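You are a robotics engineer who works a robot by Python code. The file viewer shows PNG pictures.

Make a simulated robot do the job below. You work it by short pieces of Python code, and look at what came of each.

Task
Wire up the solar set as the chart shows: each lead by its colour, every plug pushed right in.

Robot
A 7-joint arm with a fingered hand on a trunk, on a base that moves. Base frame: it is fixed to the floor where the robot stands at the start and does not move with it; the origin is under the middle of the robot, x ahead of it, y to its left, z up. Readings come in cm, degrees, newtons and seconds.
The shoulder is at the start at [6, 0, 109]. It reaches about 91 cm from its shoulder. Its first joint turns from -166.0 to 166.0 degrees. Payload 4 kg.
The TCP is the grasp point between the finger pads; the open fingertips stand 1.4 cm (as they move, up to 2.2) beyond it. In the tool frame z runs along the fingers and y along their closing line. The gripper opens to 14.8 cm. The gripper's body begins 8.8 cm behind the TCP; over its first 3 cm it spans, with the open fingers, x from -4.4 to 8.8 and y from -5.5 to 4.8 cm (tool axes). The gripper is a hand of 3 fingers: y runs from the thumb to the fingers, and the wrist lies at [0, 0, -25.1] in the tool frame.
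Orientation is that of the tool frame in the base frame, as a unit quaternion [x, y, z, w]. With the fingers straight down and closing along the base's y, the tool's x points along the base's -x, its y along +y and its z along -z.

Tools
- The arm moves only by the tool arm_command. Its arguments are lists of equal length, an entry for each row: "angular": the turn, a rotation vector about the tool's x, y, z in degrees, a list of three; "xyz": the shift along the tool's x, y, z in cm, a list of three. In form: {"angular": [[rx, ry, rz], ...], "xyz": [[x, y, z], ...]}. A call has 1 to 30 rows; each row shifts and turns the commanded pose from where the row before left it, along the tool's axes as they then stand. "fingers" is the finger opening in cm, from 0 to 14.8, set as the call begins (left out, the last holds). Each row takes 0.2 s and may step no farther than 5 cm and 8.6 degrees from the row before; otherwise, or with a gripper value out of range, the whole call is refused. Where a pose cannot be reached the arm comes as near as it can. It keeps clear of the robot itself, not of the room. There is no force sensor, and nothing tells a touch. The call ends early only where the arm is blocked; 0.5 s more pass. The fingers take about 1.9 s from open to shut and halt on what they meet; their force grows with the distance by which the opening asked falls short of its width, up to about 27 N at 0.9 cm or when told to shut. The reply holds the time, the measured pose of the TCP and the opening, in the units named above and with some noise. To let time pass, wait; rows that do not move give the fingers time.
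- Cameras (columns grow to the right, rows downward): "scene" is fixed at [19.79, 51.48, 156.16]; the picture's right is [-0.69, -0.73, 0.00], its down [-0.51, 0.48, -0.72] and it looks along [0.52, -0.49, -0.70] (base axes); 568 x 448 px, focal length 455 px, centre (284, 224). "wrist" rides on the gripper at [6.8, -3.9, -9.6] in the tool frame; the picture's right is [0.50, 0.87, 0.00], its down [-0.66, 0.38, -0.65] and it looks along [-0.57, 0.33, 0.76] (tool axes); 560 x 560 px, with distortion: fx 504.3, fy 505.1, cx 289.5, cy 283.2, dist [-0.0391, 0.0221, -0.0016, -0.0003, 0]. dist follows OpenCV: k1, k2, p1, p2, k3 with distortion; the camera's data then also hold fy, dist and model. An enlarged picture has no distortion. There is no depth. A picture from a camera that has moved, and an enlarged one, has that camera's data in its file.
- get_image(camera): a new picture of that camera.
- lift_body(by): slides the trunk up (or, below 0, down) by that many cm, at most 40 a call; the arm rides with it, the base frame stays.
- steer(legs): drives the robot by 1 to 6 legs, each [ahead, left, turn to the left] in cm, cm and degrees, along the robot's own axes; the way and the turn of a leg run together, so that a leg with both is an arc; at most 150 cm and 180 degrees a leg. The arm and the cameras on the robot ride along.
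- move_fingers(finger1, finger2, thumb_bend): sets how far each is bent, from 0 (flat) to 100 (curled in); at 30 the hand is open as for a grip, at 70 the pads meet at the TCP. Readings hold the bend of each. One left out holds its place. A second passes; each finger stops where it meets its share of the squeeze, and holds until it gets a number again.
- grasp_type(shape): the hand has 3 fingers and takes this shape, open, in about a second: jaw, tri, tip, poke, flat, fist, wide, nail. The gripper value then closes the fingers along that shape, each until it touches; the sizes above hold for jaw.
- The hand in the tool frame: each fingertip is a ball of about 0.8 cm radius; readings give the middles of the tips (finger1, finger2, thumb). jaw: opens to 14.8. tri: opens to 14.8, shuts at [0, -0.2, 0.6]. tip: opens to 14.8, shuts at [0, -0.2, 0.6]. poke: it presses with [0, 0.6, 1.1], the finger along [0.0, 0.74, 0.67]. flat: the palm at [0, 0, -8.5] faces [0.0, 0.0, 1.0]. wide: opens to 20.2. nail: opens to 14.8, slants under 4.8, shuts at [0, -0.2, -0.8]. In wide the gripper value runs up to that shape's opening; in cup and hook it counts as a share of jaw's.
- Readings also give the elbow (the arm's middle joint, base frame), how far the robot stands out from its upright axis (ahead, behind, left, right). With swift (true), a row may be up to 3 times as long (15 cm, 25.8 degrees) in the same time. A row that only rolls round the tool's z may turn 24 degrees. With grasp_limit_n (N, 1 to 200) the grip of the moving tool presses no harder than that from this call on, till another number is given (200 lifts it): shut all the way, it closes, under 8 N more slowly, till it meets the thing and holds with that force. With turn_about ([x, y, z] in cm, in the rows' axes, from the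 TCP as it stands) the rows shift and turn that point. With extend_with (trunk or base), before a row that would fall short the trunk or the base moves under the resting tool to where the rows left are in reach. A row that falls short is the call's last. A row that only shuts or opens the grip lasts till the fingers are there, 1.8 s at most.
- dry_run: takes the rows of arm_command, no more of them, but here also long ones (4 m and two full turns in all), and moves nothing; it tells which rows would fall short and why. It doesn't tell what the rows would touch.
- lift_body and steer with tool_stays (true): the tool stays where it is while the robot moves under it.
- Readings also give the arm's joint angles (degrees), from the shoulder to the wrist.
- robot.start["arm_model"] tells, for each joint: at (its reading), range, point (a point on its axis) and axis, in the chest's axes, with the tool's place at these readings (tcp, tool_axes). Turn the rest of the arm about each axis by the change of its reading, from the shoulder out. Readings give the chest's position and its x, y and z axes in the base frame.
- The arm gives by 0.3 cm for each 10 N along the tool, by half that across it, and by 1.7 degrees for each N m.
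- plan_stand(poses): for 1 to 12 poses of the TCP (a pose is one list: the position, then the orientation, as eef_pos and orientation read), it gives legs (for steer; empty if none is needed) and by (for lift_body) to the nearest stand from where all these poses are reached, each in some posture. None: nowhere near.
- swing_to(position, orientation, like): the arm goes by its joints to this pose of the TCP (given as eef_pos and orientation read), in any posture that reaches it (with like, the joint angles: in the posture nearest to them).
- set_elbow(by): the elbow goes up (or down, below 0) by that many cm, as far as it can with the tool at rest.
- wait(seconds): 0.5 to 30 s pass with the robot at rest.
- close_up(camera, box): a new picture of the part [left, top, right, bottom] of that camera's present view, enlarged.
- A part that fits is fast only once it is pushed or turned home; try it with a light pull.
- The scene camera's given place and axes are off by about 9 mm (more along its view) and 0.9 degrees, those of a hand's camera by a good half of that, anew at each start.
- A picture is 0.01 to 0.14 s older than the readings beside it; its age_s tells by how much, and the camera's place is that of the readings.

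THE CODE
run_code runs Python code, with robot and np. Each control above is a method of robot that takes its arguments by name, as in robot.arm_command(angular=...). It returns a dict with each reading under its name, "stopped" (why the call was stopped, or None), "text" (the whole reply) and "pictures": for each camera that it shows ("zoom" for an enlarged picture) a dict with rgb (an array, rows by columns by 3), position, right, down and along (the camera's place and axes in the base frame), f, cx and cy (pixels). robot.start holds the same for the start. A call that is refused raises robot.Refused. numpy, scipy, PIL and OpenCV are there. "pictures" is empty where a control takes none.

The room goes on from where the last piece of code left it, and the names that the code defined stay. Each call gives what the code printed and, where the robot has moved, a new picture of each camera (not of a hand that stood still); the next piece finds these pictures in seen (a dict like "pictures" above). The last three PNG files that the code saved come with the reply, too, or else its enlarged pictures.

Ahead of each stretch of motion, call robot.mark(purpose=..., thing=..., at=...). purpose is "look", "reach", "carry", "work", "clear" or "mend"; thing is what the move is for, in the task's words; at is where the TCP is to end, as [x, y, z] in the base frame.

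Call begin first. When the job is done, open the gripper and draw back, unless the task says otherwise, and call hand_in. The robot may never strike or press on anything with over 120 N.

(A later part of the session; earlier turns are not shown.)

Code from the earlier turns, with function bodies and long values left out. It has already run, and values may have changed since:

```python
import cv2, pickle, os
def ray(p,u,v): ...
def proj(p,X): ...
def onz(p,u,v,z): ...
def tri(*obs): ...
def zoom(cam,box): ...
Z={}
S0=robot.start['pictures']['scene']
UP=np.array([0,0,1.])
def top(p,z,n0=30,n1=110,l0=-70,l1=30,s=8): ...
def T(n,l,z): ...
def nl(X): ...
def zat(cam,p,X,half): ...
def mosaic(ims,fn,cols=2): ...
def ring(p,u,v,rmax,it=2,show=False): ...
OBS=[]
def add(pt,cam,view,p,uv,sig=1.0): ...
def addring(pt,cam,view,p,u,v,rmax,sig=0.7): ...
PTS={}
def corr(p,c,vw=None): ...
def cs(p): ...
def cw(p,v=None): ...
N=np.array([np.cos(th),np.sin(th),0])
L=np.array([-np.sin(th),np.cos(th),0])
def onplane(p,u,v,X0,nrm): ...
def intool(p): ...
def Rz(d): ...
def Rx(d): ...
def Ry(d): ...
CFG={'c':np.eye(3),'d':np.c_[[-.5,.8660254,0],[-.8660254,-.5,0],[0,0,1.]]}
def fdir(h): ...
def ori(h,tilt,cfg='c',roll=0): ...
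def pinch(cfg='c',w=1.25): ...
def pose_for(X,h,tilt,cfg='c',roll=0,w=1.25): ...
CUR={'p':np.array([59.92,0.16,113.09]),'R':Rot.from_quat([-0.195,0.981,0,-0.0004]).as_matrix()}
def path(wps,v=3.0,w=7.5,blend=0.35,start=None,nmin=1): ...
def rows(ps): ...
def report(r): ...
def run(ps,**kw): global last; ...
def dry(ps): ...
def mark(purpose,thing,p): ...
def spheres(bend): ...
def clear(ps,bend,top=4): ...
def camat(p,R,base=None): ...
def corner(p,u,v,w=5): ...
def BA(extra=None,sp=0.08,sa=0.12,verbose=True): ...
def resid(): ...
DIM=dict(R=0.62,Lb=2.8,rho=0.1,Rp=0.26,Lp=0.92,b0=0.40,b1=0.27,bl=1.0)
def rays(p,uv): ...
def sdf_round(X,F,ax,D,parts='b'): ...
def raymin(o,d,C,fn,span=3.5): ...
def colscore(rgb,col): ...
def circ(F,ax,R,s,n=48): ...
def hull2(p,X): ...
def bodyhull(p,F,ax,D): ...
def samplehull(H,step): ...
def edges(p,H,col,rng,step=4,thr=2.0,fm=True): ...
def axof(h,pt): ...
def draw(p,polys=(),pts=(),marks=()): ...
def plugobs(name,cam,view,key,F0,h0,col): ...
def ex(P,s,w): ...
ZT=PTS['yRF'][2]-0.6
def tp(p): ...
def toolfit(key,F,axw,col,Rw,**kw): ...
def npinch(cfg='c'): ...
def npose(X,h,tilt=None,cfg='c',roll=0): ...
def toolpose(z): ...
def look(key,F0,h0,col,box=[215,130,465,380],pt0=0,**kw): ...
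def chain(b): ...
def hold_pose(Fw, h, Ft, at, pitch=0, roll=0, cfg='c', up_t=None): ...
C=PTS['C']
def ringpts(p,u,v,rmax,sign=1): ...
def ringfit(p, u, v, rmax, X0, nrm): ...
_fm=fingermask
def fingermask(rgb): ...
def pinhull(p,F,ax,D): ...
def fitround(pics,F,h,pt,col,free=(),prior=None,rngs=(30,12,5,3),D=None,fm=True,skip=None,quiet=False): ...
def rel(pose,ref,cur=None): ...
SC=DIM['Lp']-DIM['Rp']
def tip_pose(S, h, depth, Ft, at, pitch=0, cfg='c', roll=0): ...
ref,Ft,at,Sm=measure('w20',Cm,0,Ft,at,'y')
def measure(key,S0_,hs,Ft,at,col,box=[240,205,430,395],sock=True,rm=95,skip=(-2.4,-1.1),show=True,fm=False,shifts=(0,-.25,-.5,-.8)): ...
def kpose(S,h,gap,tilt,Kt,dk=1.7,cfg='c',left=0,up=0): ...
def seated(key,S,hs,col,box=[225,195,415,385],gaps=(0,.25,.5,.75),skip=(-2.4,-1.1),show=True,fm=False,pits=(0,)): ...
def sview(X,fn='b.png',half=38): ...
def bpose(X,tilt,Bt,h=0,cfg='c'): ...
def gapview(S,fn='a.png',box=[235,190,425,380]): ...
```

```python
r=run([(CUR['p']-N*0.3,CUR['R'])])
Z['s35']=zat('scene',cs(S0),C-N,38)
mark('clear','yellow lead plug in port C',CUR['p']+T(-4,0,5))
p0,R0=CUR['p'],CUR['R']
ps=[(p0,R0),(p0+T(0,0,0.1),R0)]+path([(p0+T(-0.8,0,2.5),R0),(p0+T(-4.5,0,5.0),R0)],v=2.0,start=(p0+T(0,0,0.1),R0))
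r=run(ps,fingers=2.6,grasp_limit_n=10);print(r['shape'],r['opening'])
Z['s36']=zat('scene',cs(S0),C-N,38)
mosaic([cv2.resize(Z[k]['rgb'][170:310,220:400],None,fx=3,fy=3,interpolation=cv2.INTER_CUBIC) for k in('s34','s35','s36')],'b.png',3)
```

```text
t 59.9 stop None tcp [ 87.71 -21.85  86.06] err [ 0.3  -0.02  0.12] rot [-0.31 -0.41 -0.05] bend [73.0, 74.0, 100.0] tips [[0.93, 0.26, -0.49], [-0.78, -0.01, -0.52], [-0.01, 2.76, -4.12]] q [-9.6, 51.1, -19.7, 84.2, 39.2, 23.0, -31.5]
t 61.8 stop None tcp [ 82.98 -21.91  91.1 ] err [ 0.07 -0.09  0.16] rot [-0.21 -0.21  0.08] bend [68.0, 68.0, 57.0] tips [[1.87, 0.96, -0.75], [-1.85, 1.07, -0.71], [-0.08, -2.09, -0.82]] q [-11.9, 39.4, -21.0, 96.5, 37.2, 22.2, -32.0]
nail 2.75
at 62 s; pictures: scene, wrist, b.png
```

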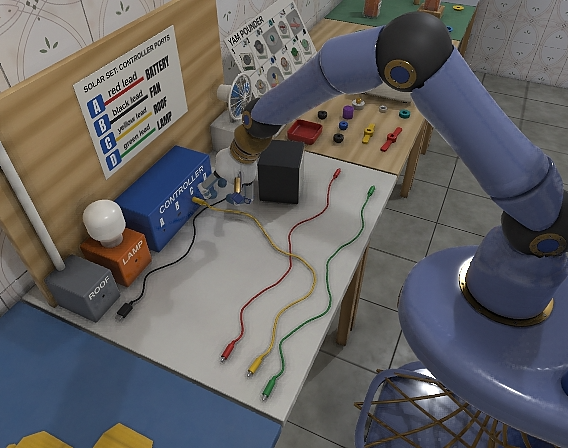

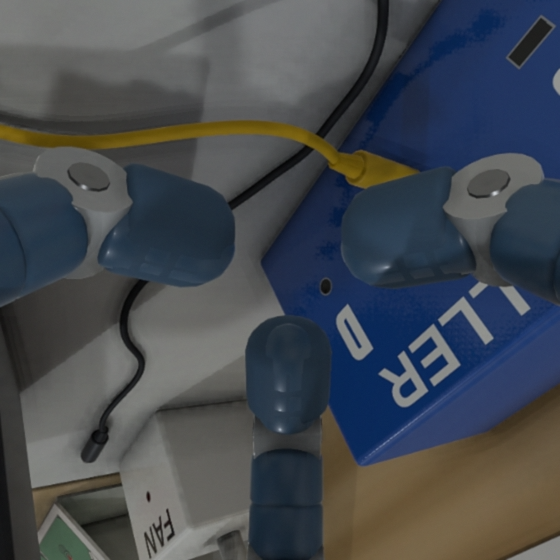

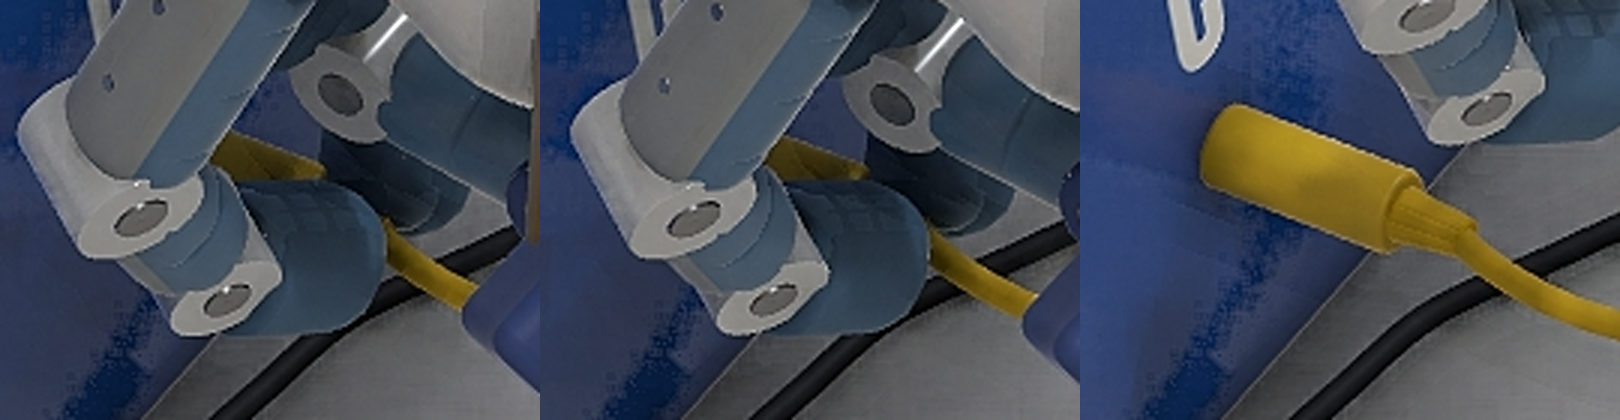

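```python
Z['w5_D']=zoom('wrist',[280,240,374,334]);Z['w5_B']=zoom('wrist',[466,0,560,94]);Z['w5_fan']=zoom('wrist',[70,415,170,515]);Z['w5_y2']=zoom('wrist',[320,110,440,230])
mosaic([Z['w5_D'],Z['w5_B'],Z['w5_fan']],'a.png',3)
addring('D','w',5,Z['w5_D'],272,276,65,sig=1.0);addring('C','w',6,Z['w19c'],280,280,90,sig=1.0)
def seatcheck(name,col,hs=0,z=None):
    z=z or zat('scene',cs(S0),PTS[name]-fdir(hs)*1.5,38);p=cs(z);S=PTS[name];f=fdir(hs)
    o=[q for q in OBS if q[0]==name and q[1]=='s']
    if o: S=onplane(cs(o[0][3]),*o[0][4],S,f)
    lf=np.cross(UP,f);F,h,pt,D,Es=fitround([p],S,hs,0,col,fm=False,quiet=True,rngs=(25,10,4),prior=lambda x:[(x[:3]-S)@lf/.002,(x[2]-S[2])/.002,(x[3]-hs)/.3])
    print(name,'gap %.2f pitch %.1f'%((S-F)@f,pt));u,v=proj(p,S-f*1.4).astype(int)
    return cv2.resize(draw(p,[bodyhull(p,S,f,DIM)])[max(v-70,0):v+70,max(u-70,0):u+70],None,fx=4,fy=4,interpolation=cv2.INTER_CUBIC)
mosaic([seatcheck('C','y')],'b.png',1)
top(cs(seen['scene']),ZT+.4,s=10).save('c.png')
```

```text
D 5 [271.62 276.15] [61.65 89.39] 0.33
C 6 [275.25 277.33] [112.49 134.85] 0.57
C gap 0.01 pitch 5.9
at 62 s; pictures: a.png, b.png, c.png
```

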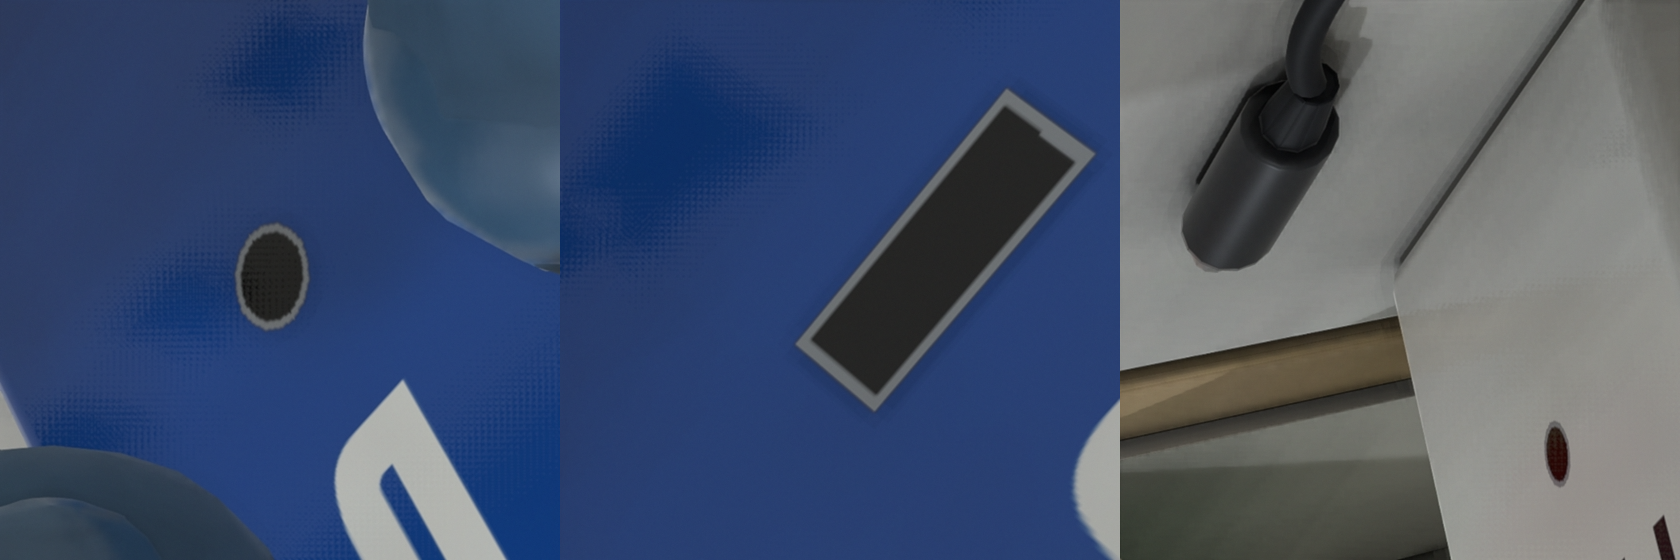

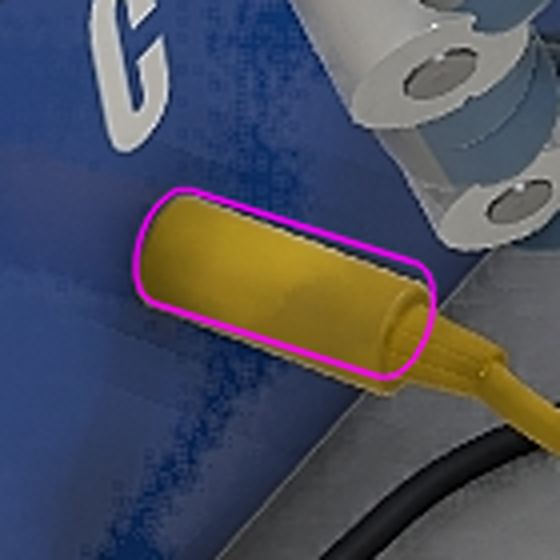

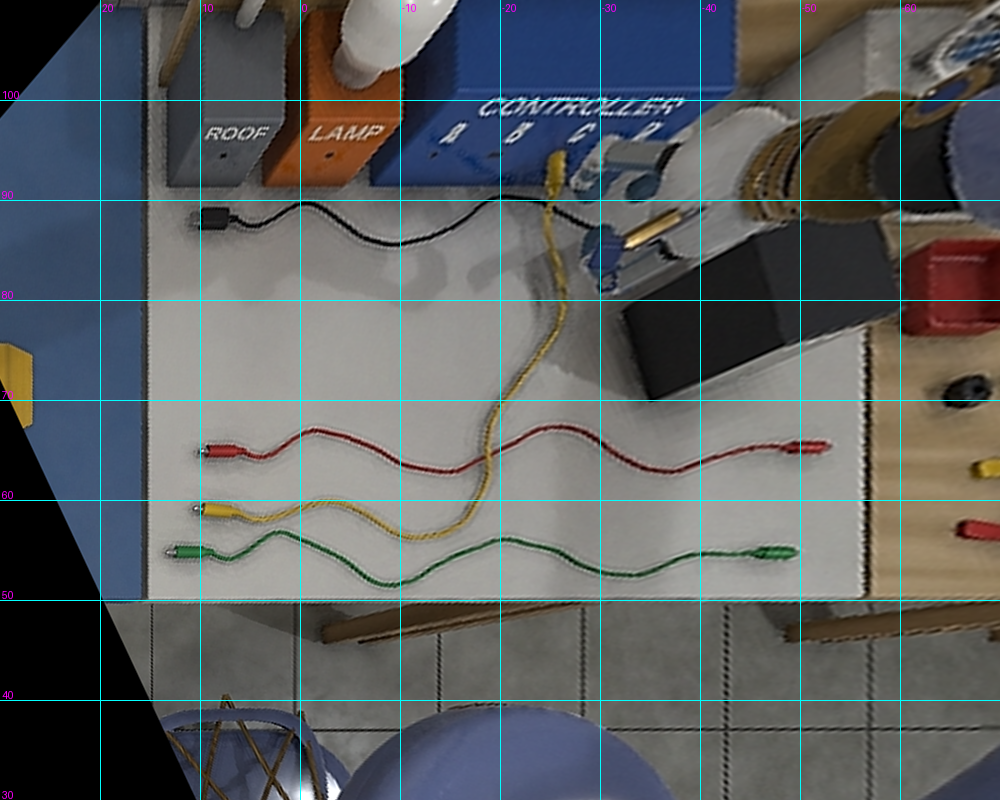

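```python
addring('fan','w',5,Z['w5_fan'],437,454,36,sig=1.0)
cb=np.array([corner(Z['w5_B'],*q,4) for q in[(446,89),(535,154),(314,411),(236,344)]]);print(cb)
def xing(c): 
    a=np.cross([*c[0],1],[*c[2],1]);b=np.cross([*c[1],1],[*c[3],1]);x=np.cross(a,b);return x[:2]/x[2]
add('B','w',5,Z['w5_B'],xing(cb),1.2)
sol=BA(ex,verbose=False);sol=BA(ex);resid()
print([nl(onplane(cw(Z['w5_B'],5),*q,PTS['B'],N)-PTS['B']) for q in list(cb)+[(446,106),(516,161),(314,395),(252,340)]])
Cn,rad,e=ringfit(cw(Z['w5_D'],5),272,276,65,PTS['D'],N);print(rad)
Cn,rad,e=ringfit(cw(Z['w19c'],6),280,280,90,PTS['C'],N);print(rad)
```

```text
fan 5 [436.78 453.41] [21.16 53.38] 0.18
[[446.25  88.19]
 [534.82 153.32]
 [314.09 410.99]
 [234.95 343.59]]
cost 13.73741961149581 n 176
scene [-0.18  0.6  -2.5   0.18 -0.18  0.18] [0.42 0.39 0.39 0.2  0.21 0.18]
wrist [ 0.03  0.21  1.26 -0.05 -0.12 -0.6 ] [0.15 0.23 0.22 0.13 0.15 0.16]
A [ 91.02 -10.12  86.62] [0.16 0.15 0.33]
B [ 91.06 -15.92  86.62] [0.15 0.14 0.33]
C [ 91.09 -21.72  86.62] [0.14 0.13 0.33]
D [ 91.13 -27.51  86.62] [0.14 0.13 0.33]
Dbl [ 91.17 -26.96  88.02] [0.17 0.13 0.33]
Dtl [ 91.16 -26.96  90.27] [0.16 0.13 0.33]
bat [ 70.96 -40.15  86.71] [0.38 0.1  0.4 ]
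fan [ 91.34 -50.5   86.55] [0.24 0.25 0.34]
gRB [ 54.63 -45.76  82.74] [0.1  0.11 0.33]
gRF [ 54.62 -48.57  82.73] [0.1  0.12 0.33]
lamp [90.95 -0.33 86.62] [0.19 0.17 0.33]
rLB [64.6   6.57 82.73] [0.16 0.16 0.33]
rLF [64.57  9.38 82.74] [0.17 0.17 0.33]
roof [90.89  9.66 86.62] [0.21 0.19 0.33]
yLB [58.78  4.98 82.74] [0.15 0.15 0.33]
yLF [58.75  7.79 82.75] [0.16 0.16 0.33]
yRB [ 59.14 -50.35  82.73] [0.1  0.12 0.33]
yRF [ 59.16 -53.16  82.74] [0.11 0.14 0.33]
0 [ 0.02 -0.01 -0.05  0.01  0.06  0.03]
1 [-0.04 -0.03  0.05  0.02 -0.    0.04]
2 [ 0.03  0.   -0.01 -0.02  0.01 -0.03]
3 [-0.04  0.06 -0.01  0.05  0.04 -0.02]
4 [ 0.01 -0.04  0.02 -0.02 -0.    0.  ]
5 [ 0.03 -0.06  0.01 -0.02 -0.01 -0.07]
6 [ 0.01  0.08 -0.    0.02  0.    0.04]
yLF s s [-1.75  5.29]
[array([-0.  ,  0.73, -0.35]), array([-0.  ,  0.73,  0.34]), array([ 0.  , -0.73,  0.35]), array([ 0.  , -0.73, -0.34]), array([ 0.  ,  0.67, -0.27]), array([0.  , 0.66, 0.28]), array([ 0.  , -0.67,  0.28]), array([ 0.  , -0.66, -0.27])]
0.32614192089019023
0.32722805114692133
at 62 s; pictures: none, as the robot has not moved
```

```python
ZT=82.12;TILT=27
for k,tp_ in(('w13',(0.96,-0.755)),('w14',(0.875,-0.73)),('w15',(0.745,-0.71)),('w17',(0.54,-0.75))):
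    Pq,Rq=toolpose(Z[k]);Fq,hq,pq,D,Es=fitround([cw(Z[k])],Pq+Rq@np.array([0,2.45 if k!='w17' else 2.23,0.15]),-84.7,1,'y',rngs=(25,10,6,3),skip=(-2.4,-1.1),quiet=True)
    a,b=Rq.T@(Fq-Pq),Rq.T@axof(hq,pq);d=a-[0,*tp_];print(k,a,b,'h',round(d[2]*b[1]-d[1]*b[2],3),'back',round(d@b,2))
def Kgrip(tilt,hh=0.34,cfg='c',x=-0.08):
    t=np.radians(tilt);return CFG[cfg]@np.array([x,0.745-hh*np.sin(t),-0.71+hh*np.cos(t)])
def gpose(F,h,back=2.2,tilt=None,hh=0.34,cfg='c',lift=0,x=-0.08):
    tilt=TILT if tilt is None else tilt;R=ori(h,tilt,cfg);return (F-fdir(h)*back+UP*lift-R@Kgrip(tilt,hh,cfg,x),R)
Fg=PTS['gRF']
hov=gpose(Fg,-89.5,lift=3.6)
ps=path([npose(T(69,-24,ZT+10.5),-12,27),npose(T(57,-37,ZT+9.5),-60,27),hov],v=3.4,w=7.5);print(len(ps));clear(ps,['no','no','no']);clear([gpose(Fg,-89.5)],['no','no',100])
mark('reach','green lead plug for port D',gpose(Fg,-89.5)[0])
r=run(ps)
r=robot.move_fingers(thumb_bend=100);report(r)
def lying(key,F0,h0,col,half=85,zprior=True):
    z0=robot.get_image(camera='wrist')['pictures']['wrist']
    Z[key]=zat('wrist',cw(z0),F0-fdir(h0)*1.3,half);p=cw(Z[key])
    F,h,pt,D,Es=fitround([p],F0,h0,1,col,rngs=(45,25,10,5,3),prior=lambda x:[(x[2]-F0[2])/.15,(x[4]-1)/1.0])
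    mosaic([draw(p,[bodyhull(p,F,axof(h,pt),DIM),pinhull(p,F,axof(h,pt),DIM)],Es)],'a.png',1);return toolpose(Z[key]),F,h
ref,Fg,hg=lying('g1',Fg,-89.5,'g')
```

```text
w13 [ 0.03  2.55 -0.01] [0.01 0.95 0.3 ] h 0.227 back 1.74
w14 [0.05 2.59 0.11] [0.01 0.96 0.3 ] h 0.291 back 1.88
w15 [0.02 2.54 0.23] [0.   0.95 0.3 ] h 0.362 back 2.0
w17 [-0.08  2.3   0.06] [0.01 0.96 0.28] h 0.277 back 1.91
17
[('table', (2.02, 'th')), ('bat', (4.28, 'f2')), ('ctrl', (6.72, 'f1')), ('lamp', (14.69, 'f1'))]
[('table', (0.32, 'f1')), ('bat', (6.05, 'cam')), ('tray', (19.26, 'f1')), ('ctrl', (28.23, 'cam'))]
t 65.6 stop None tcp [ 54.75 -46.1   85.93] err [ 0.07 -0.08  0.23] rot [-0.1  -0.08  0.13] bend [68.0, 68.0, 57.0] tips [[1.87, 0.96, -0.75], [-1.85, 1.07, -0.71], [-0.08, -2.09, -0.82]] q [-25.5, 50.2, -61.9, 128.1, 58.3, 20.7, 15.3]
t 66.8 stop None tcp [ 54.77 -46.08  85.93] err [ 0.09 -0.05  0.23] rot [-0.12 -0.04  0.26] bend [68.0, 68.0, 91.0] tips [[1.87, 0.96, -0.75], [-1.85, 1.07, -0.71], [0.06, 0.32, -1.78]] q [-25.6, 50.2, -61.9, 128.1, 58.3, 20.6, 15.2]
F [ 54.66 -48.62  82.69] h,pitch [-89.06   1.42] {} n [293] med 0.19 sd [0.   0.   0.   0.08 0.12]
at 67 s; pictures: scene, wrist, a.png
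```

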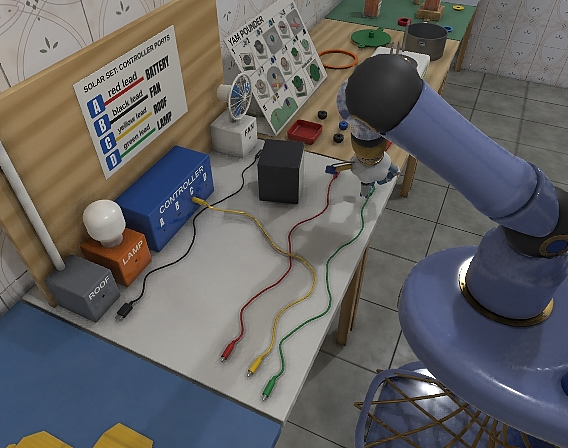

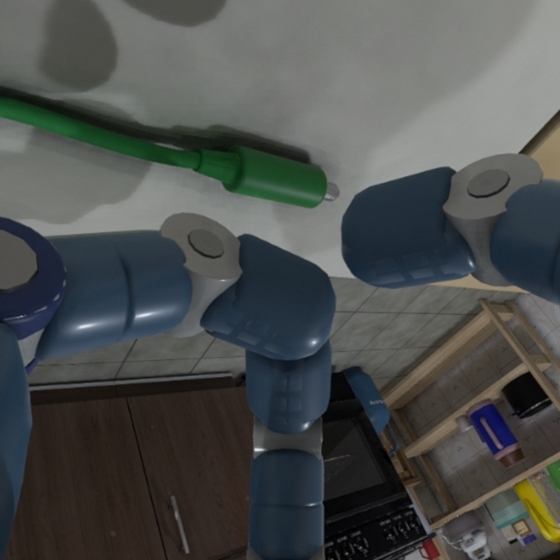

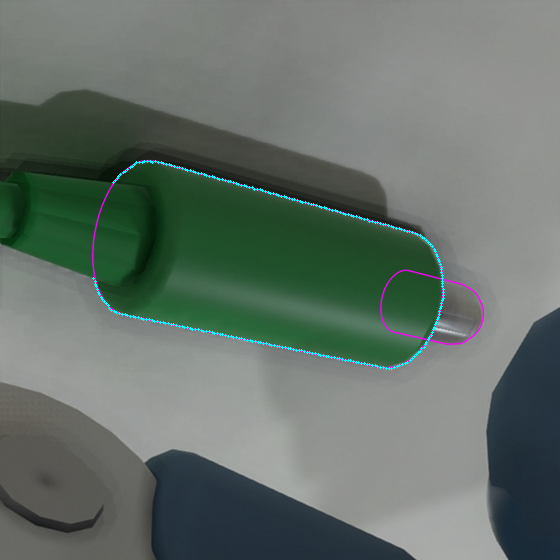

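```python
def Kgrip(tilt,hh=0.31,cfg='c',x=-0.04):
    t=np.radians(tilt);return CFG[cfg]@np.array([x,0.745-hh*np.sin(t),-0.71+hh*np.cos(t)])
def gpose(F,h,back=2.25,tilt=None,hh=0.31,cfg='c',lift=0,x=-0.04):
    tilt=TILT if tilt is None else tilt;R=ori(h,tilt,cfg);return (F-fdir(h)*back+UP*lift-R@Kgrip(tilt,hh,cfg,x),R)
def inhand(key,Ft,at,col,cfg='c',box=None,skip=(-2.7,-1.5),shifts=(0,-.25,.25),show=True,fm=False):
    Z[key]=zoom('wrist',box or [240,195,440,395]);p=cw(Z[key]);Pw,Rw=toolpose(Z[key]);a0=Rw@at;best=None
    for sft in shifts:
        try: F,h,pt,D,Es=fitround([p],Pw+Rw@(Ft+at*sft),np.degrees(np.arctan2(a0@L,a0@N)),np.degrees(np.arcsin(a0[2])),col,rngs=(25,12,6,3),skip=skip,fm=fm,quiet=True,prior=lambda x:[(x[:3]-Pw-Rw@Ft)@p['along']/.3])
        except Exception as e: continue
        if len(Es[0])<10: continue
        o,d=rays(p,Es[0]);e,t=raymin(o,d,F,lambda X:sdf_round(X,F,axof(h,pt),DIM));sc=(np.abs(e/t*p['f'])<0.8).sum()
        if best is None or sc>best[0]: best=(sc,F,h,pt,Es)
    sc,F,h,pt,Es=best;ax=axof(h,pt);Ft,at=Rw.T@(F-Pw),Rw.T@ax;M=CFG[cfg].T
    tips=np.array(lastr['fingertips']);B=M@(tips[[0,1]] if cfg=='c' else tips[[1,2]]).mean(0);d=M@Ft-B;b=M@at
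    print('inliers',sc,'of',len(Es[0]),'F',nl(F),'h %.1f pitch %.1f'%(h,pt),'in hand',M@Ft,b,'tilt %.1f below %.2f back %.2f'%(np.degrees(np.arctan2(b[2],b[1])),d[2]*b[1]-d[1]*b[2],d@b))
    im=draw(p,[bodyhull(p,F,ax,DIM),pinhull(p,F,ax,DIM)],Es);Z[key+'_im']=im
    if show: mosaic([im],'a.png',1)
    return (Pw,Rw),Ft,at
_report=report
def report(r):
    global lastr
    lastr=r;_report(r)
g=gpose(Fg,hg);Ft=g[1].T@(Fg-g[0]);at=g[1].T@fdir(hg)
r=run(path([rel(gpose(Fg,hg,lift=1.2),ref),rel(g,ref)],v=1.0),grasp_limit_n=10)
r=robot.move_fingers(finger1=100,finger2=100);report(r)
ref,Ft,at=inhand('g2',Ft-at*.2,at,'g')
```

```text
t 68.5 stop None tcp [ 54.59 -46.13  81.94] err [ 0.06 -0.02  0.09] rot [-0.09 -0.2   0.08] bend [68.0, 68.0, 100.0] tips [[1.87, 0.96, -0.75], [-1.85, 1.07, -0.71], [0.01, 2.81, -3.99]] q [-18.5, 50.9, -51.7, 127.8, 63.9, 13.1, 11.0]
t 69.7 stop None tcp [ 54.6  -46.14  81.95] err [ 0.07 -0.02  0.1 ] rot [-0.09 -0.2   0.08] bend [73.0, 73.0, 100.0] tips [[1.23, 0.63, -1.03], [-1.24, 0.69, -1.11], [0.02, 2.66, -4.18]] q [-18.5, 50.9, -51.8, 127.8, 63.9, 13.1, 11.0]
inliers 93 of 102 F [ 54.34 -48.4   82.6 ] h -88.8 pitch 1.7 in hand [-0.16  2.45  0.57] [0.01 0.9  0.43] tilt 25.2 below 0.72 back 2.32
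at 70 s; pictures: scene, wrist, a.png
```

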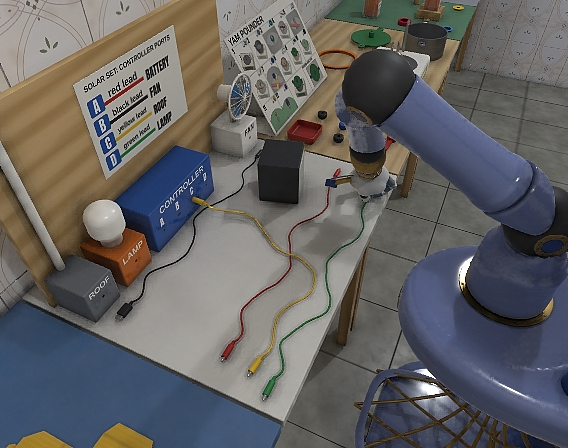

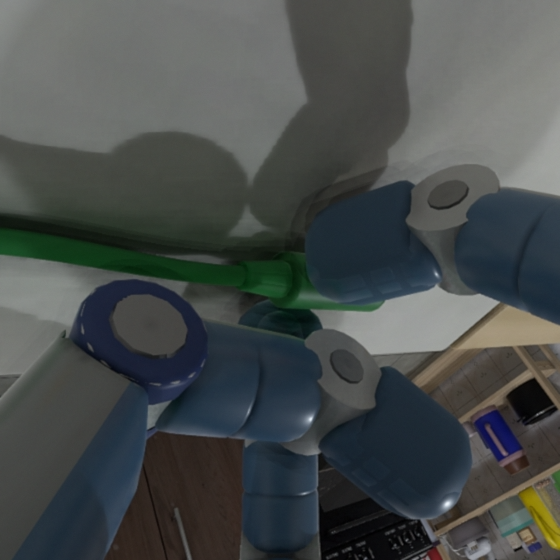

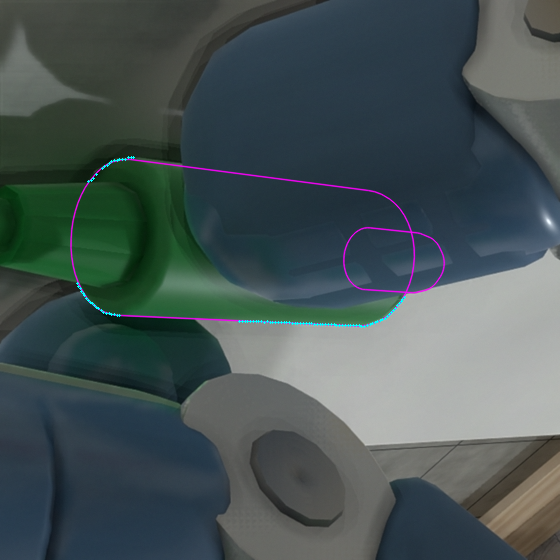

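```python
TILT=21
Fg=ref[0]+ref[1]@Ft;Fg[2]=82.66;hg=-88.8
def gpose(F,h,back=2.0,tilt=None,hh=0.27,cfg='c',lift=0,x=-0.04,tip=(0.95,-0.8)):
    tilt=TILT if tilt is None else tilt;R=ori(h,tilt,cfg);t=np.radians(tilt)
    K=CFG[cfg]@np.array([x,tip[0]-hh*np.sin(t),tip[1]+hh*np.cos(t)]);return (F-fdir(h)*back+UP*lift-R@K,R)
mark('mend','green lead plug: grip again, lower',gpose(Fg,hg)[0])
p0=(CUR['p'],CUR['R'])
ps=[p0]+path([rel(gpose(Fg,hg,lift=3.0),ref)],v=1.4,w=4)
r=run(ps,fingers=2.3,grasp_limit_n=12)
r=robot.move_fingers(thumb_bend=100);report(r)
ref,Fg,hg=lying('g3',Fg,hg,'g')
```

```text
t 71.8 stop None tcp [ 54.37 -45.93  84.87] err [-0.03  0.03  0.18] rot [-0.   -0.03  0.06] bend [69.0, 69.0, 55.0] tips [[1.68, 0.89, -0.73], [-1.63, 1.0, -0.8], [-0.03, -2.66, -0.48]] q [-19.2, 47.5, -58.3, 126.6, 57.2, 23.6, 11.9]
t 73.1 stop None tcp [ 54.38 -45.93  84.86] err [-0.02  0.03  0.17] rot [-0.12 -0.03 -0.06] bend [69.0, 69.0, 92.0] tips [[1.68, 0.89, -0.73], [-1.63, 1.0, -0.8], [0.01, 0.82, -2.23]] q [-19.2, 47.5, -58.3, 126.6, 57.2, 23.6, 12.0]
F [ 55.81 -48.37  82.66] h,pitch [-98.38   1.  ] {} n [0] med 0.0 sd [0.   0.   0.08 0.   0.5 ]
at 73 s; pictures: scene, wrist, a.png
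```

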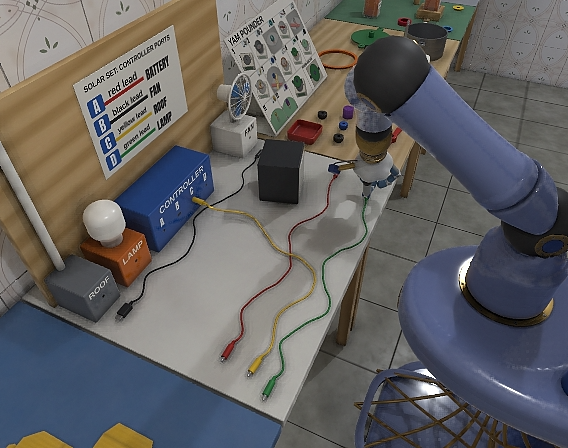

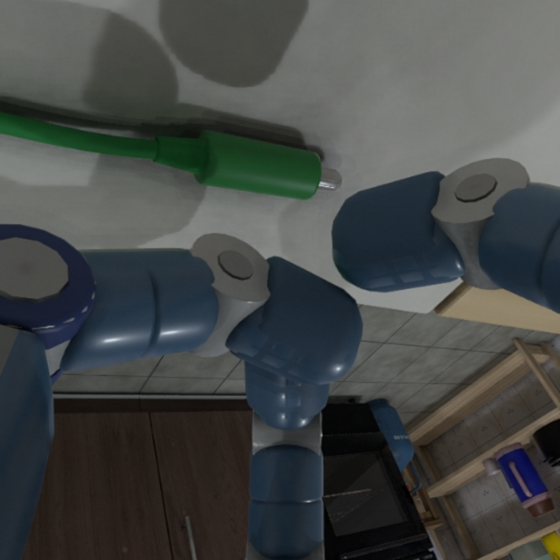

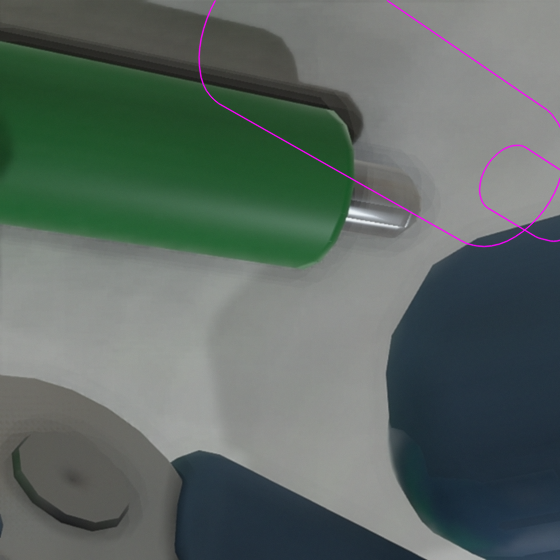

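```python
def findplug(p,col,Fguess,h0,z):
    sc=colscore(p['rgb'],col);thr={'y':30,'g':14,'r':30,'k':-48}[col];M=(sc>thr).astype(np.uint8)
    if col=='y': M&=(p['rgb'][...,1]>0.55*p['rgb'][...,0]).astype(np.uint8)
    if col=='r': M&=(p['rgb'][...,1]<0.5*p['rgb'][...,0]).astype(np.uint8)
    if col=='k': M&=(~_fm(p['rgb'])).astype(np.uint8)
    rp=0.6*p['f']/((Fguess-p['position'])@p['along']);k=int(rp*1.45)|1
    O=cv2.morphologyEx(M,cv2.MORPH_OPEN,cv2.getStructuringElement(cv2.MORPH_ELLIPSE,(k,k)))
    n,lab,st,cen=cv2.connectedComponentsWithStats(O);g=proj(p,Fguess-fdir(h0)*1.4);i=1+np.argmin(np.linalg.norm(cen[1:]-g,axis=1))
    yy,xx=np.nonzero(lab==i);P=np.c_[xx,yy].astype(float);c=P.mean(0);e=np.linalg.eigh(np.cov(P.T))[1][:,1]
    a,b,m=onz(p,*(c-e*10),z),onz(p,*(c+e*10),z),onz(p,*c,z);d=(b-a)/np.linalg.norm(b-a);d*=np.sign(d@fdir(h0))
    return m+d*1.41,np.degrees(np.arctan2(d@L,d@N))
def lying(key,F0,h0,col,half=90,find=True):
    z0=cw(robot.get_image(camera='wrist')['pictures']['wrist'])
    if find: F0,h0=findplug(z0,col,F0,h0,82.68)
    Z[key]=zat('wrist',z0,F0-fdir(h0)*1.3,half);p=cw(Z[key])
    F,h,pt,D,Es=fitround([p],F0,h0,1,col,rngs=(35,20,10,5,3),prior=lambda x:[(x[2]-F0[2])/.15,(x[4]-1)/1.0])
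    mosaic([draw(p,[bodyhull(p,F,axof(h,pt),DIM),pinhull(p,F,axof(h,pt),DIM)],Es)],'a.png',1);return toolpose(Z[key]),F,h
ref,Fg,hg=lying('g3',T(54.3,-47.4,82.66),-89,'g')
```

```text
F [ 55.24 -46.77  82.78] h,pitch [-80.41   2.32] {} n [307] med 0.18 sd [0.   0.   0.   0.12 0.18]
at 73 s; pictures: a.png
```

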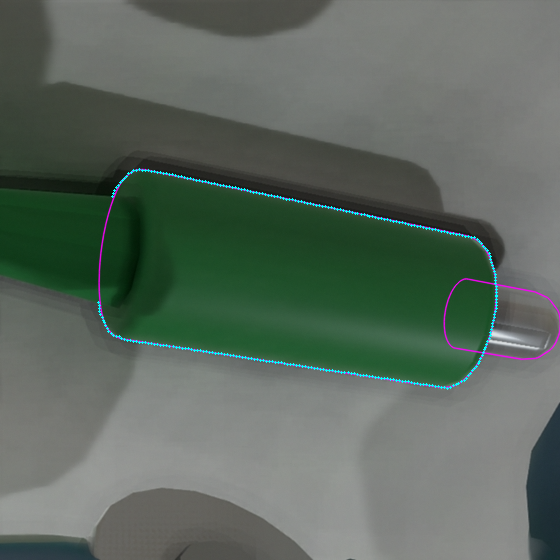

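```python
def pick(key,ref,F,h,col,cfg='c',dz=-0.08,back=2.0,tilt=None):
    F=F+UP*dz;g=gpose(F,h,cfg=cfg,back=back,tilt=tilt);Ft=g[1].T@(F-g[0]);at=g[1].T@fdir(h)
    r=run(path([rel(gpose(F,h,lift=1.3,cfg=cfg,back=back,tilt=tilt),ref),rel(g,ref)],v=0.9,w=4),grasp_limit_n=12)
    r=robot.move_fingers(**(dict(finger1=100,finger2=100) if cfg=='c' else dict(finger2=100,thumb_bend=100)));report(r)
    return Ft-at*.2,at
Ft,at=pick('g4',ref,Fg,hg,'g')
ref,Ft,at=inhand('g4',Ft,at,'g')
```

```text
t 74.8 stop None tcp [ 54.84 -44.42  81.86] err [-0.01 -0.09  0.25] rot [-0.26 -0.27 -0.15] bend [70.0, 69.0, 100.0] tips [[1.55, 0.94, -0.86], [-1.63, 1.0, -0.8], [-0.02, 2.67, -4.27]] q [-10.1, 43.0, -43.3, 129.4, 63.7, 10.8, -2.2]
t 76.1 stop None tcp [ 54.82 -44.42  81.85] err [-0.04 -0.09  0.24] rot [-0.26 -0.27 -0.15] bend [72.0, 73.0, 100.0] tips [[1.33, 0.66, -0.88], [-1.27, 0.64, -1.09], [-0.04, 2.67, -4.28]] q [-10.1, 43.0, -43.3, 129.4, 63.7, 10.9, -2.2]
inliers 111 of 123 F [ 55.24 -46.67  82.68] h -78.7 pitch 1.7 in hand [0.05 2.58 0.03] [0.03 0.94 0.33] tilt 19.4 below 0.32 back 2.16
at 76 s; pictures: scene, wrist, a.png
```

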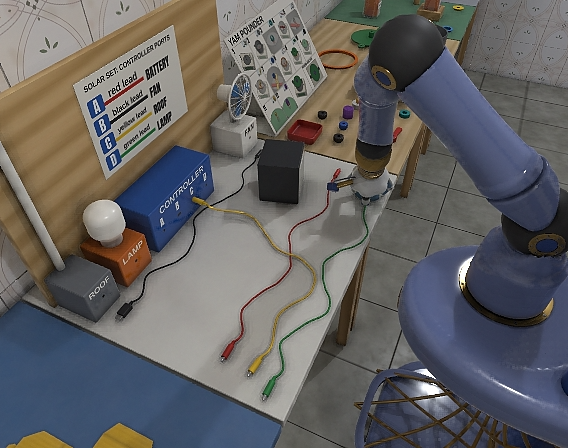

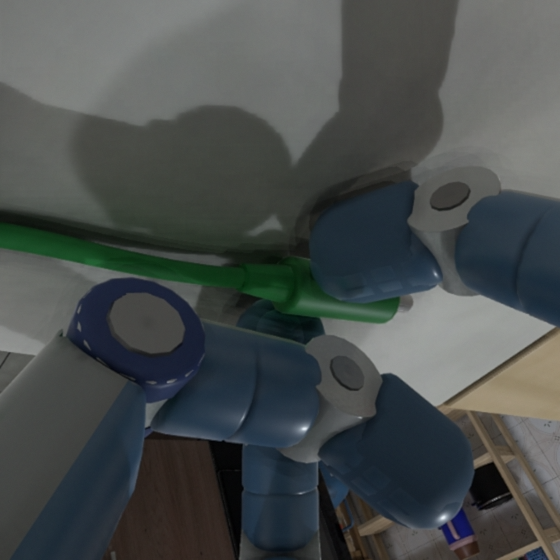

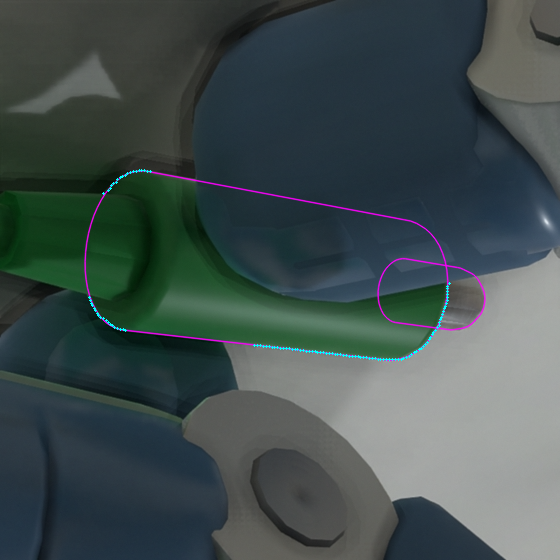

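```python
mark('carry','green lead plug to port D',PTS['D']-N*3.5)
r=run([(CUR['p']+UP*z+L*z*0.15,CUR['R']) for z in(0.3,0.9,1.6,2.0)],grasp_limit_n=22)
r=robot.move_fingers(finger1=100,finger2=100);report(r)
ref,Ft,at=inhand('g5',Ft+np.array([0,-.3,.15]),at,'g')
```

```text
t 77.4 stop None tcp [ 54.92 -43.89  83.75] err [0.06 0.14 0.14] rot [-0.26 -0.27 -0.15] bend [72.0, 74.0, 100.0] tips [[1.37, 0.61, -0.87], [-1.18, 0.49, -1.21], [0.06, 2.75, -4.21]] q [-15.6, 42.3, -49.7, 130.0, 60.0, 14.9, 1.7]
t 78.2 stop None tcp [ 54.92 -43.89  83.73] err [0.06 0.14 0.12] rot [-0.36 -0.15 -0.18] bend [72.0, 73.0, 100.0] tips [[1.19, 0.47, -0.49], [-1.11, 0.46, -0.76], [-0.02, 2.78, -4.13]] q [-15.7, 42.3, -49.7, 130.0, 60.0, 14.9, 1.7]
inliers 115 of 125 F [ 55.33 -46.21  84.43] h -75.1 pitch 8.5 in hand [0.19 2.45 0.28] [0.09 0.97 0.22] tilt 12.6 below 0.45 back 2.14
at 78 s; pictures: scene, wrist, a.png
```

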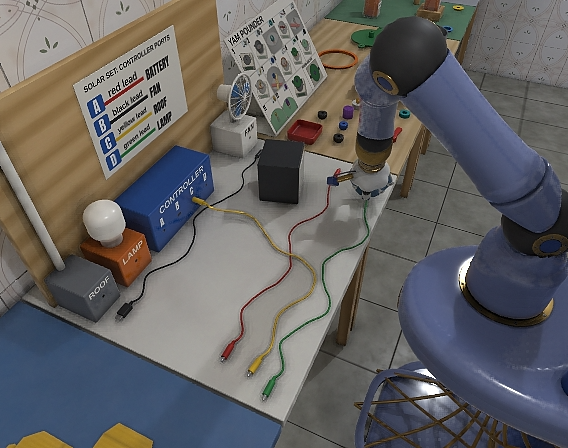

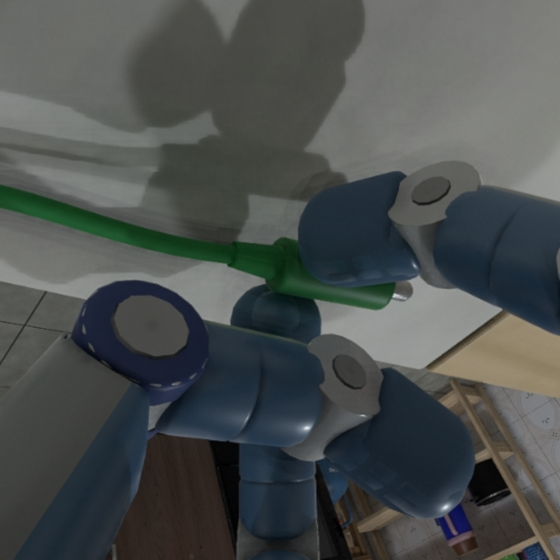

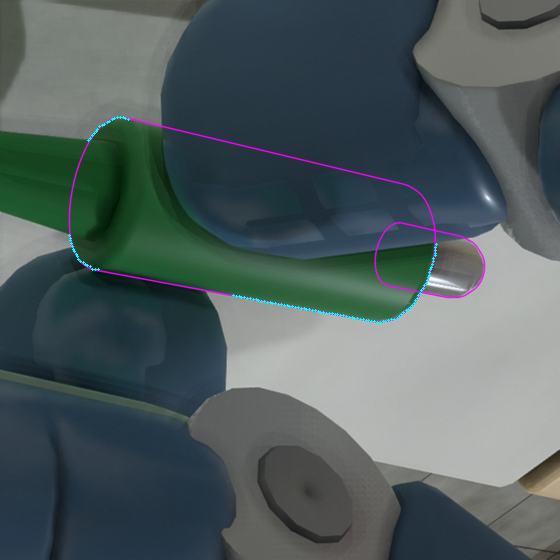

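```python
Dp=PTS['D'];OFF=T(0.05,-0.06,0.15)
def tipw(S,h,depth,pitch=5,left=0,up=0,cfg='c',roll=0): return tip_pose(S-OFF+np.cross(UP,fdir(h))*left+UP*up,h,depth,Ft,at,pitch,cfg,roll)
wps=[hold_pose(T(58,-36,ZT+9),-50,Ft,at,5),hold_pose(T(69,-23.5,ZT+10),-10,Ft,at,5),hold_pose(T(82,-23.5,ZT+10),0,Ft,at,5),tipw(Dp,0,-2.6,left=.6,up=2.5),tipw(Dp,0,-1.6),tipw(Dp,0,-0.8)]
ps=path(wps,v=2.8,w=6.5,blend=0.2);print(len(ps));clear(ps,['n','n',100])
r=run(ps)
ref,Ft,at,Sm=measure('g6',Dp,0,Ft,at,'g',box=[240,190,440,390],skip=(-2.7,-1.5),shifts=(0,-.2,.2))
```

```text
21
[('ctrl', (1.44, 'f1')), ('table', (1.92, 'f1')), ('bat', (2.34, 'palm')), ('board', (10.34, 'f1'))]
t 82.9 stop None tcp [ 86.95 -27.52  86.19] err [-0.   -0.1   0.25] rot [ 0.06  0.04 -0.03] bend [72.0, 73.0, 100.0] tips [[1.19, 0.47, -0.49], [-0.96, 0.3, -0.85], [0.04, 2.71, -3.95]] q [-10.8, 58.3, -34.1, 72.6, 43.6, 43.3, -27.2]
inliers 125 of 131 F [ 89.32 -27.43  86.83] h -0.9 pitch 9.8
in tool [0.14 2.51 0.15] [0.08 0.99 0.13]
ring 0.325 0.0049 socket [ 91.13 -27.53  86.6 ]
tip depth -0.92 left 0.09 up 0.34 | front gap 1.81
at 83 s; pictures: scene, wrist, a.png
```

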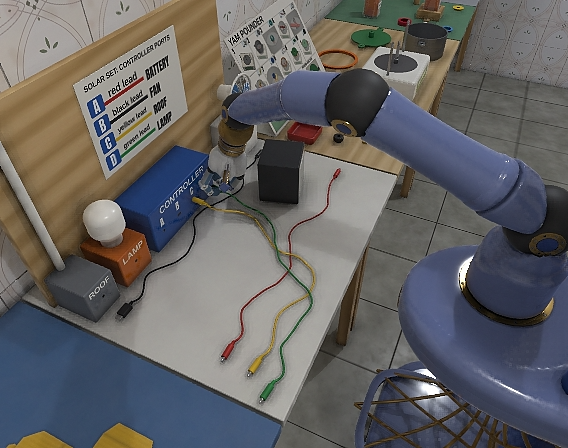

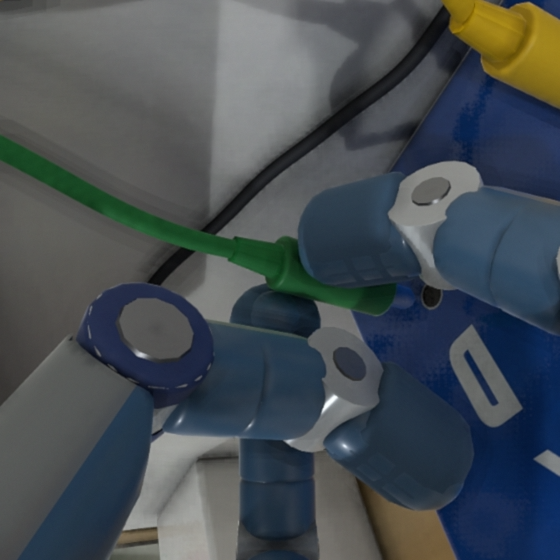

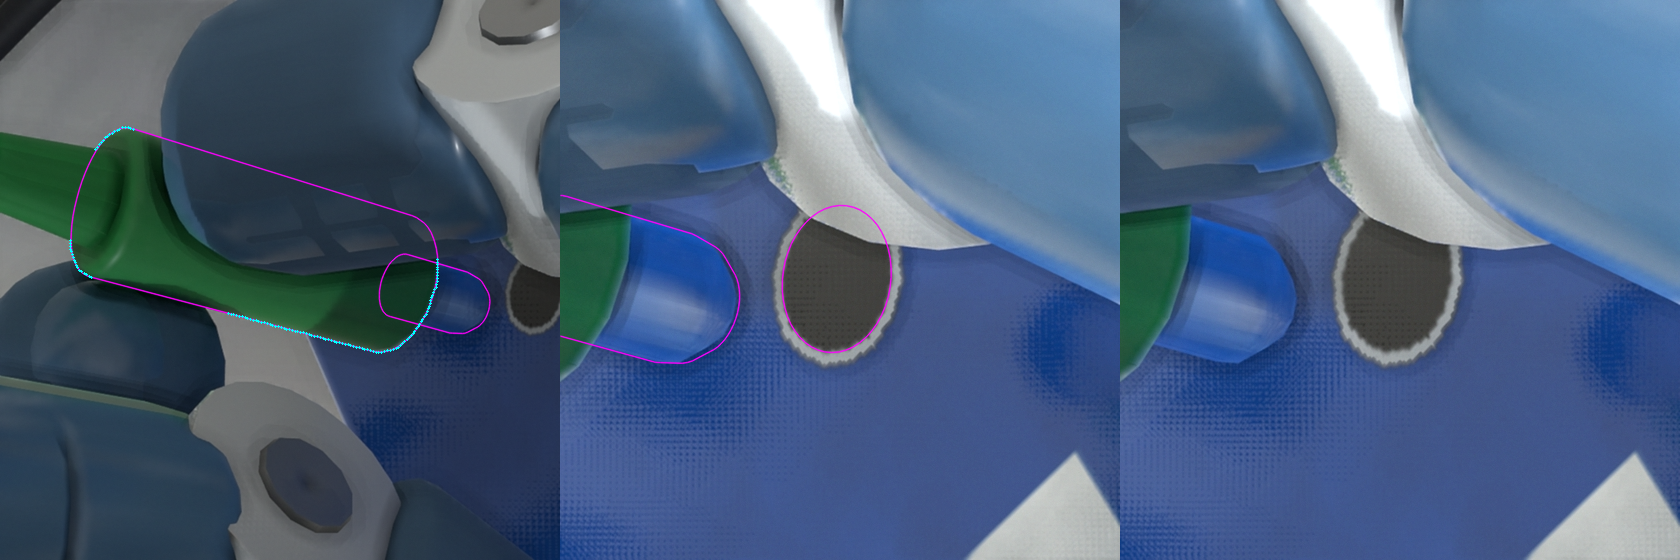

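```python
def tiltof(at,cfg='c'): b=CFG[cfg].T@at;return np.degrees(np.arctan2(b[2],b[1]))
def backof(Ft,at,cfg='c'):
    tips=np.array(lastr['fingertips']);B=(tips[[0,1]] if cfg=='c' else tips[[1,2]]).mean(0);return (Ft-B)@at
def kpose2(S,h,gap,tilt,Ft,at,dk,up=0,left=0,cfg='c',roll=0):
    R=hold_pose(S,h,Ft,at,tilt-tiltof(at,cfg),roll,cfg)[1];f=fdir(h);return (S-f*(dk+gap)+np.cross(UP,f)*left+UP*up-R@(Ft-at*dk),R)
def enter(ref,S,h,Ft,at,p0=7,tilt1=25,gap1=0.1,cfg='c',d0=-0.5,roll=0):
    dk=backof(Ft,at,cfg);t0=tiltof(at,cfg)+p0;u0=-(dk+SC)*np.sin(np.radians(p0))
    ps=[tip_pose(S,h,d,Ft,at,p0,cfg,roll) for d in(d0,-0.25,0.0,0.25,0.5)]
    n=max(3,int(abs(tilt1-t0)/2.5))
    for i in range(1,n+1): s=i/n;ps.append(kpose2(S,h,0.4-0.1*s,t0+(tilt1-t0)*s,Ft,at,dk,up=u0*max(0,1-1.5*s),cfg=cfg,roll=roll))
    ps.append(kpose2(S,h,gap1,tilt1,Ft,at,dk,cfg=cfg,roll=roll));print('dk',round(dk,2),'t0',round(t0,1))
    return [rel(p,ref) for p in ps]
mark('work','green lead plug into port D',Dp-N*2.3)
ps=enter(ref,Sm,0,Ft,at);clear(ps,['n','n',100])
r=run(ps)
ref,Ft,at=seated('g7',Sm,0,'g',box=[220,180,420,380],skip=(-2.7,-1.5));print(tiltof(at),backof(Ft,at))
```

```text
dk 2.21 t0 14.8
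[('ctrl', (-0.1, 'f1')), ('bat', (2.56, 'palm')), ('table', (3.62, 'f2')), ('board', (8.8, 'f1'))]
t 85.3 stop None tcp [ 88.71 -27.64  86.19] err [ 0.04 -0.09  0.13] rot [ 0.2  -0.12  0.04] bend [72.0, 73.0, 100.0] tips [[1.25, 0.18, -0.66], [-1.12, 0.2, -0.72], [0.04, 2.71, -3.95]] q [-9.5, 56.5, -30.8, 76.9, 50.4, 33.6, -36.0]
inliers 90 of 111 h -3.6 pitch -1.5 gap 0.67 left 0.02 up 0.06 in tool [0.07 1.88 0.54] [0.01 0.89 0.45]
26.522374838614436 2.0595192349364733
at 85 s; pictures: scene, wrist, a.png
```

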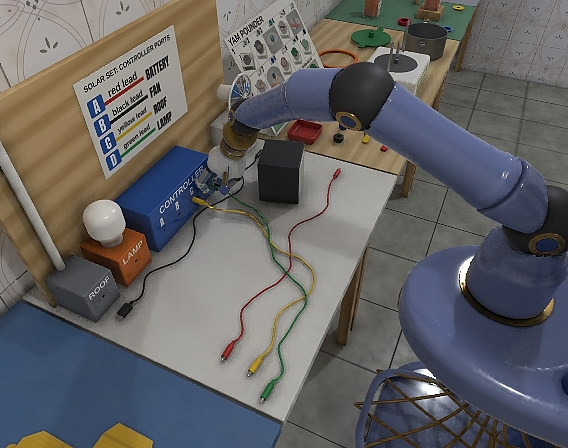

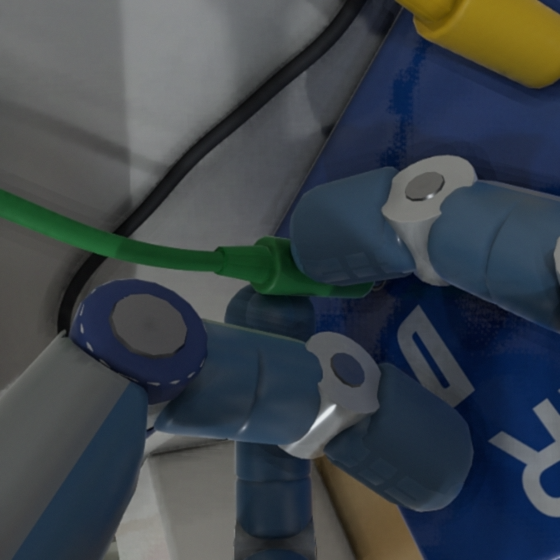

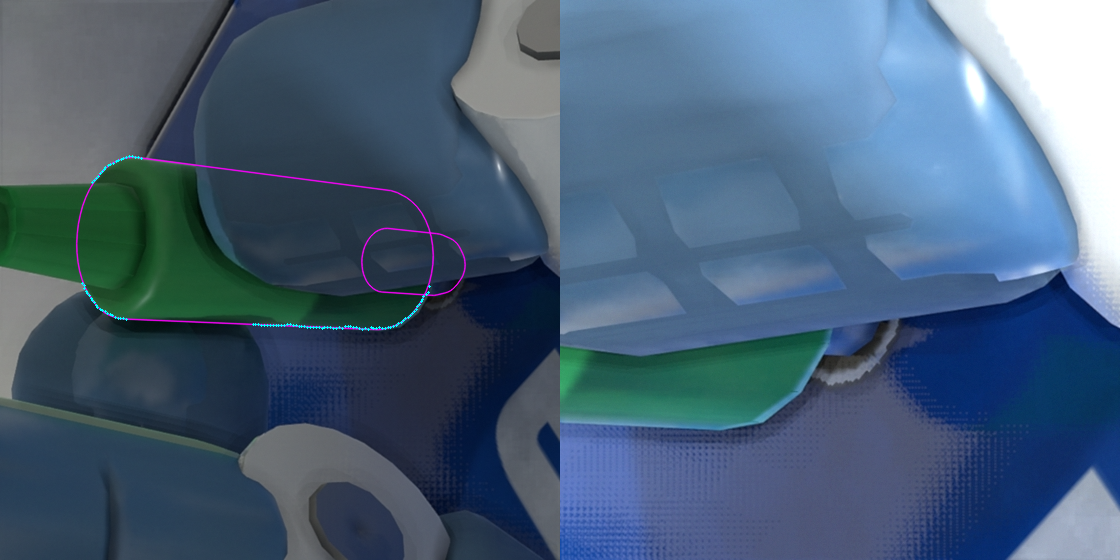

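```python
p0=CUR['p']
r=run([(p0+T(a,b,c),CUR['R']) for a,b,c in[(0.15,-.1,-.02),(0.45,-.15,-.04),(0.8,-.15,-.04),(1.1,-.15,-.04)]])
ref,Ft,at=seated('g8',Sm,0,'g',box=[200,180,400,380],skip=(-2.4,-1.0));print(tiltof(at),backof(Ft,at))
```

```text
t 86.6 stop None tcp [ 89.58 -27.88  86.23] err [-0.19 -0.18  0.21] rot [-0.03 -0.23  0.15] bend [72.0, 73.0, 100.0] tips [[1.31, 0.18, -0.69], [-1.12, 0.2, -0.72], [0.03, 2.7, -4.05]] q [-9.0, 58.0, -31.1, 73.9, 49.9, 34.8, -34.8]
inliers 89 of 111 h 1.1 pitch -3.0 gap 0.52 left 0.01 up 0.05 in tool [0.16 1.09 0.17] [0.09 0.88 0.47]
28.244279886840964 1.203740028797556
at 87 s; pictures: scene, wrist, a.png
```

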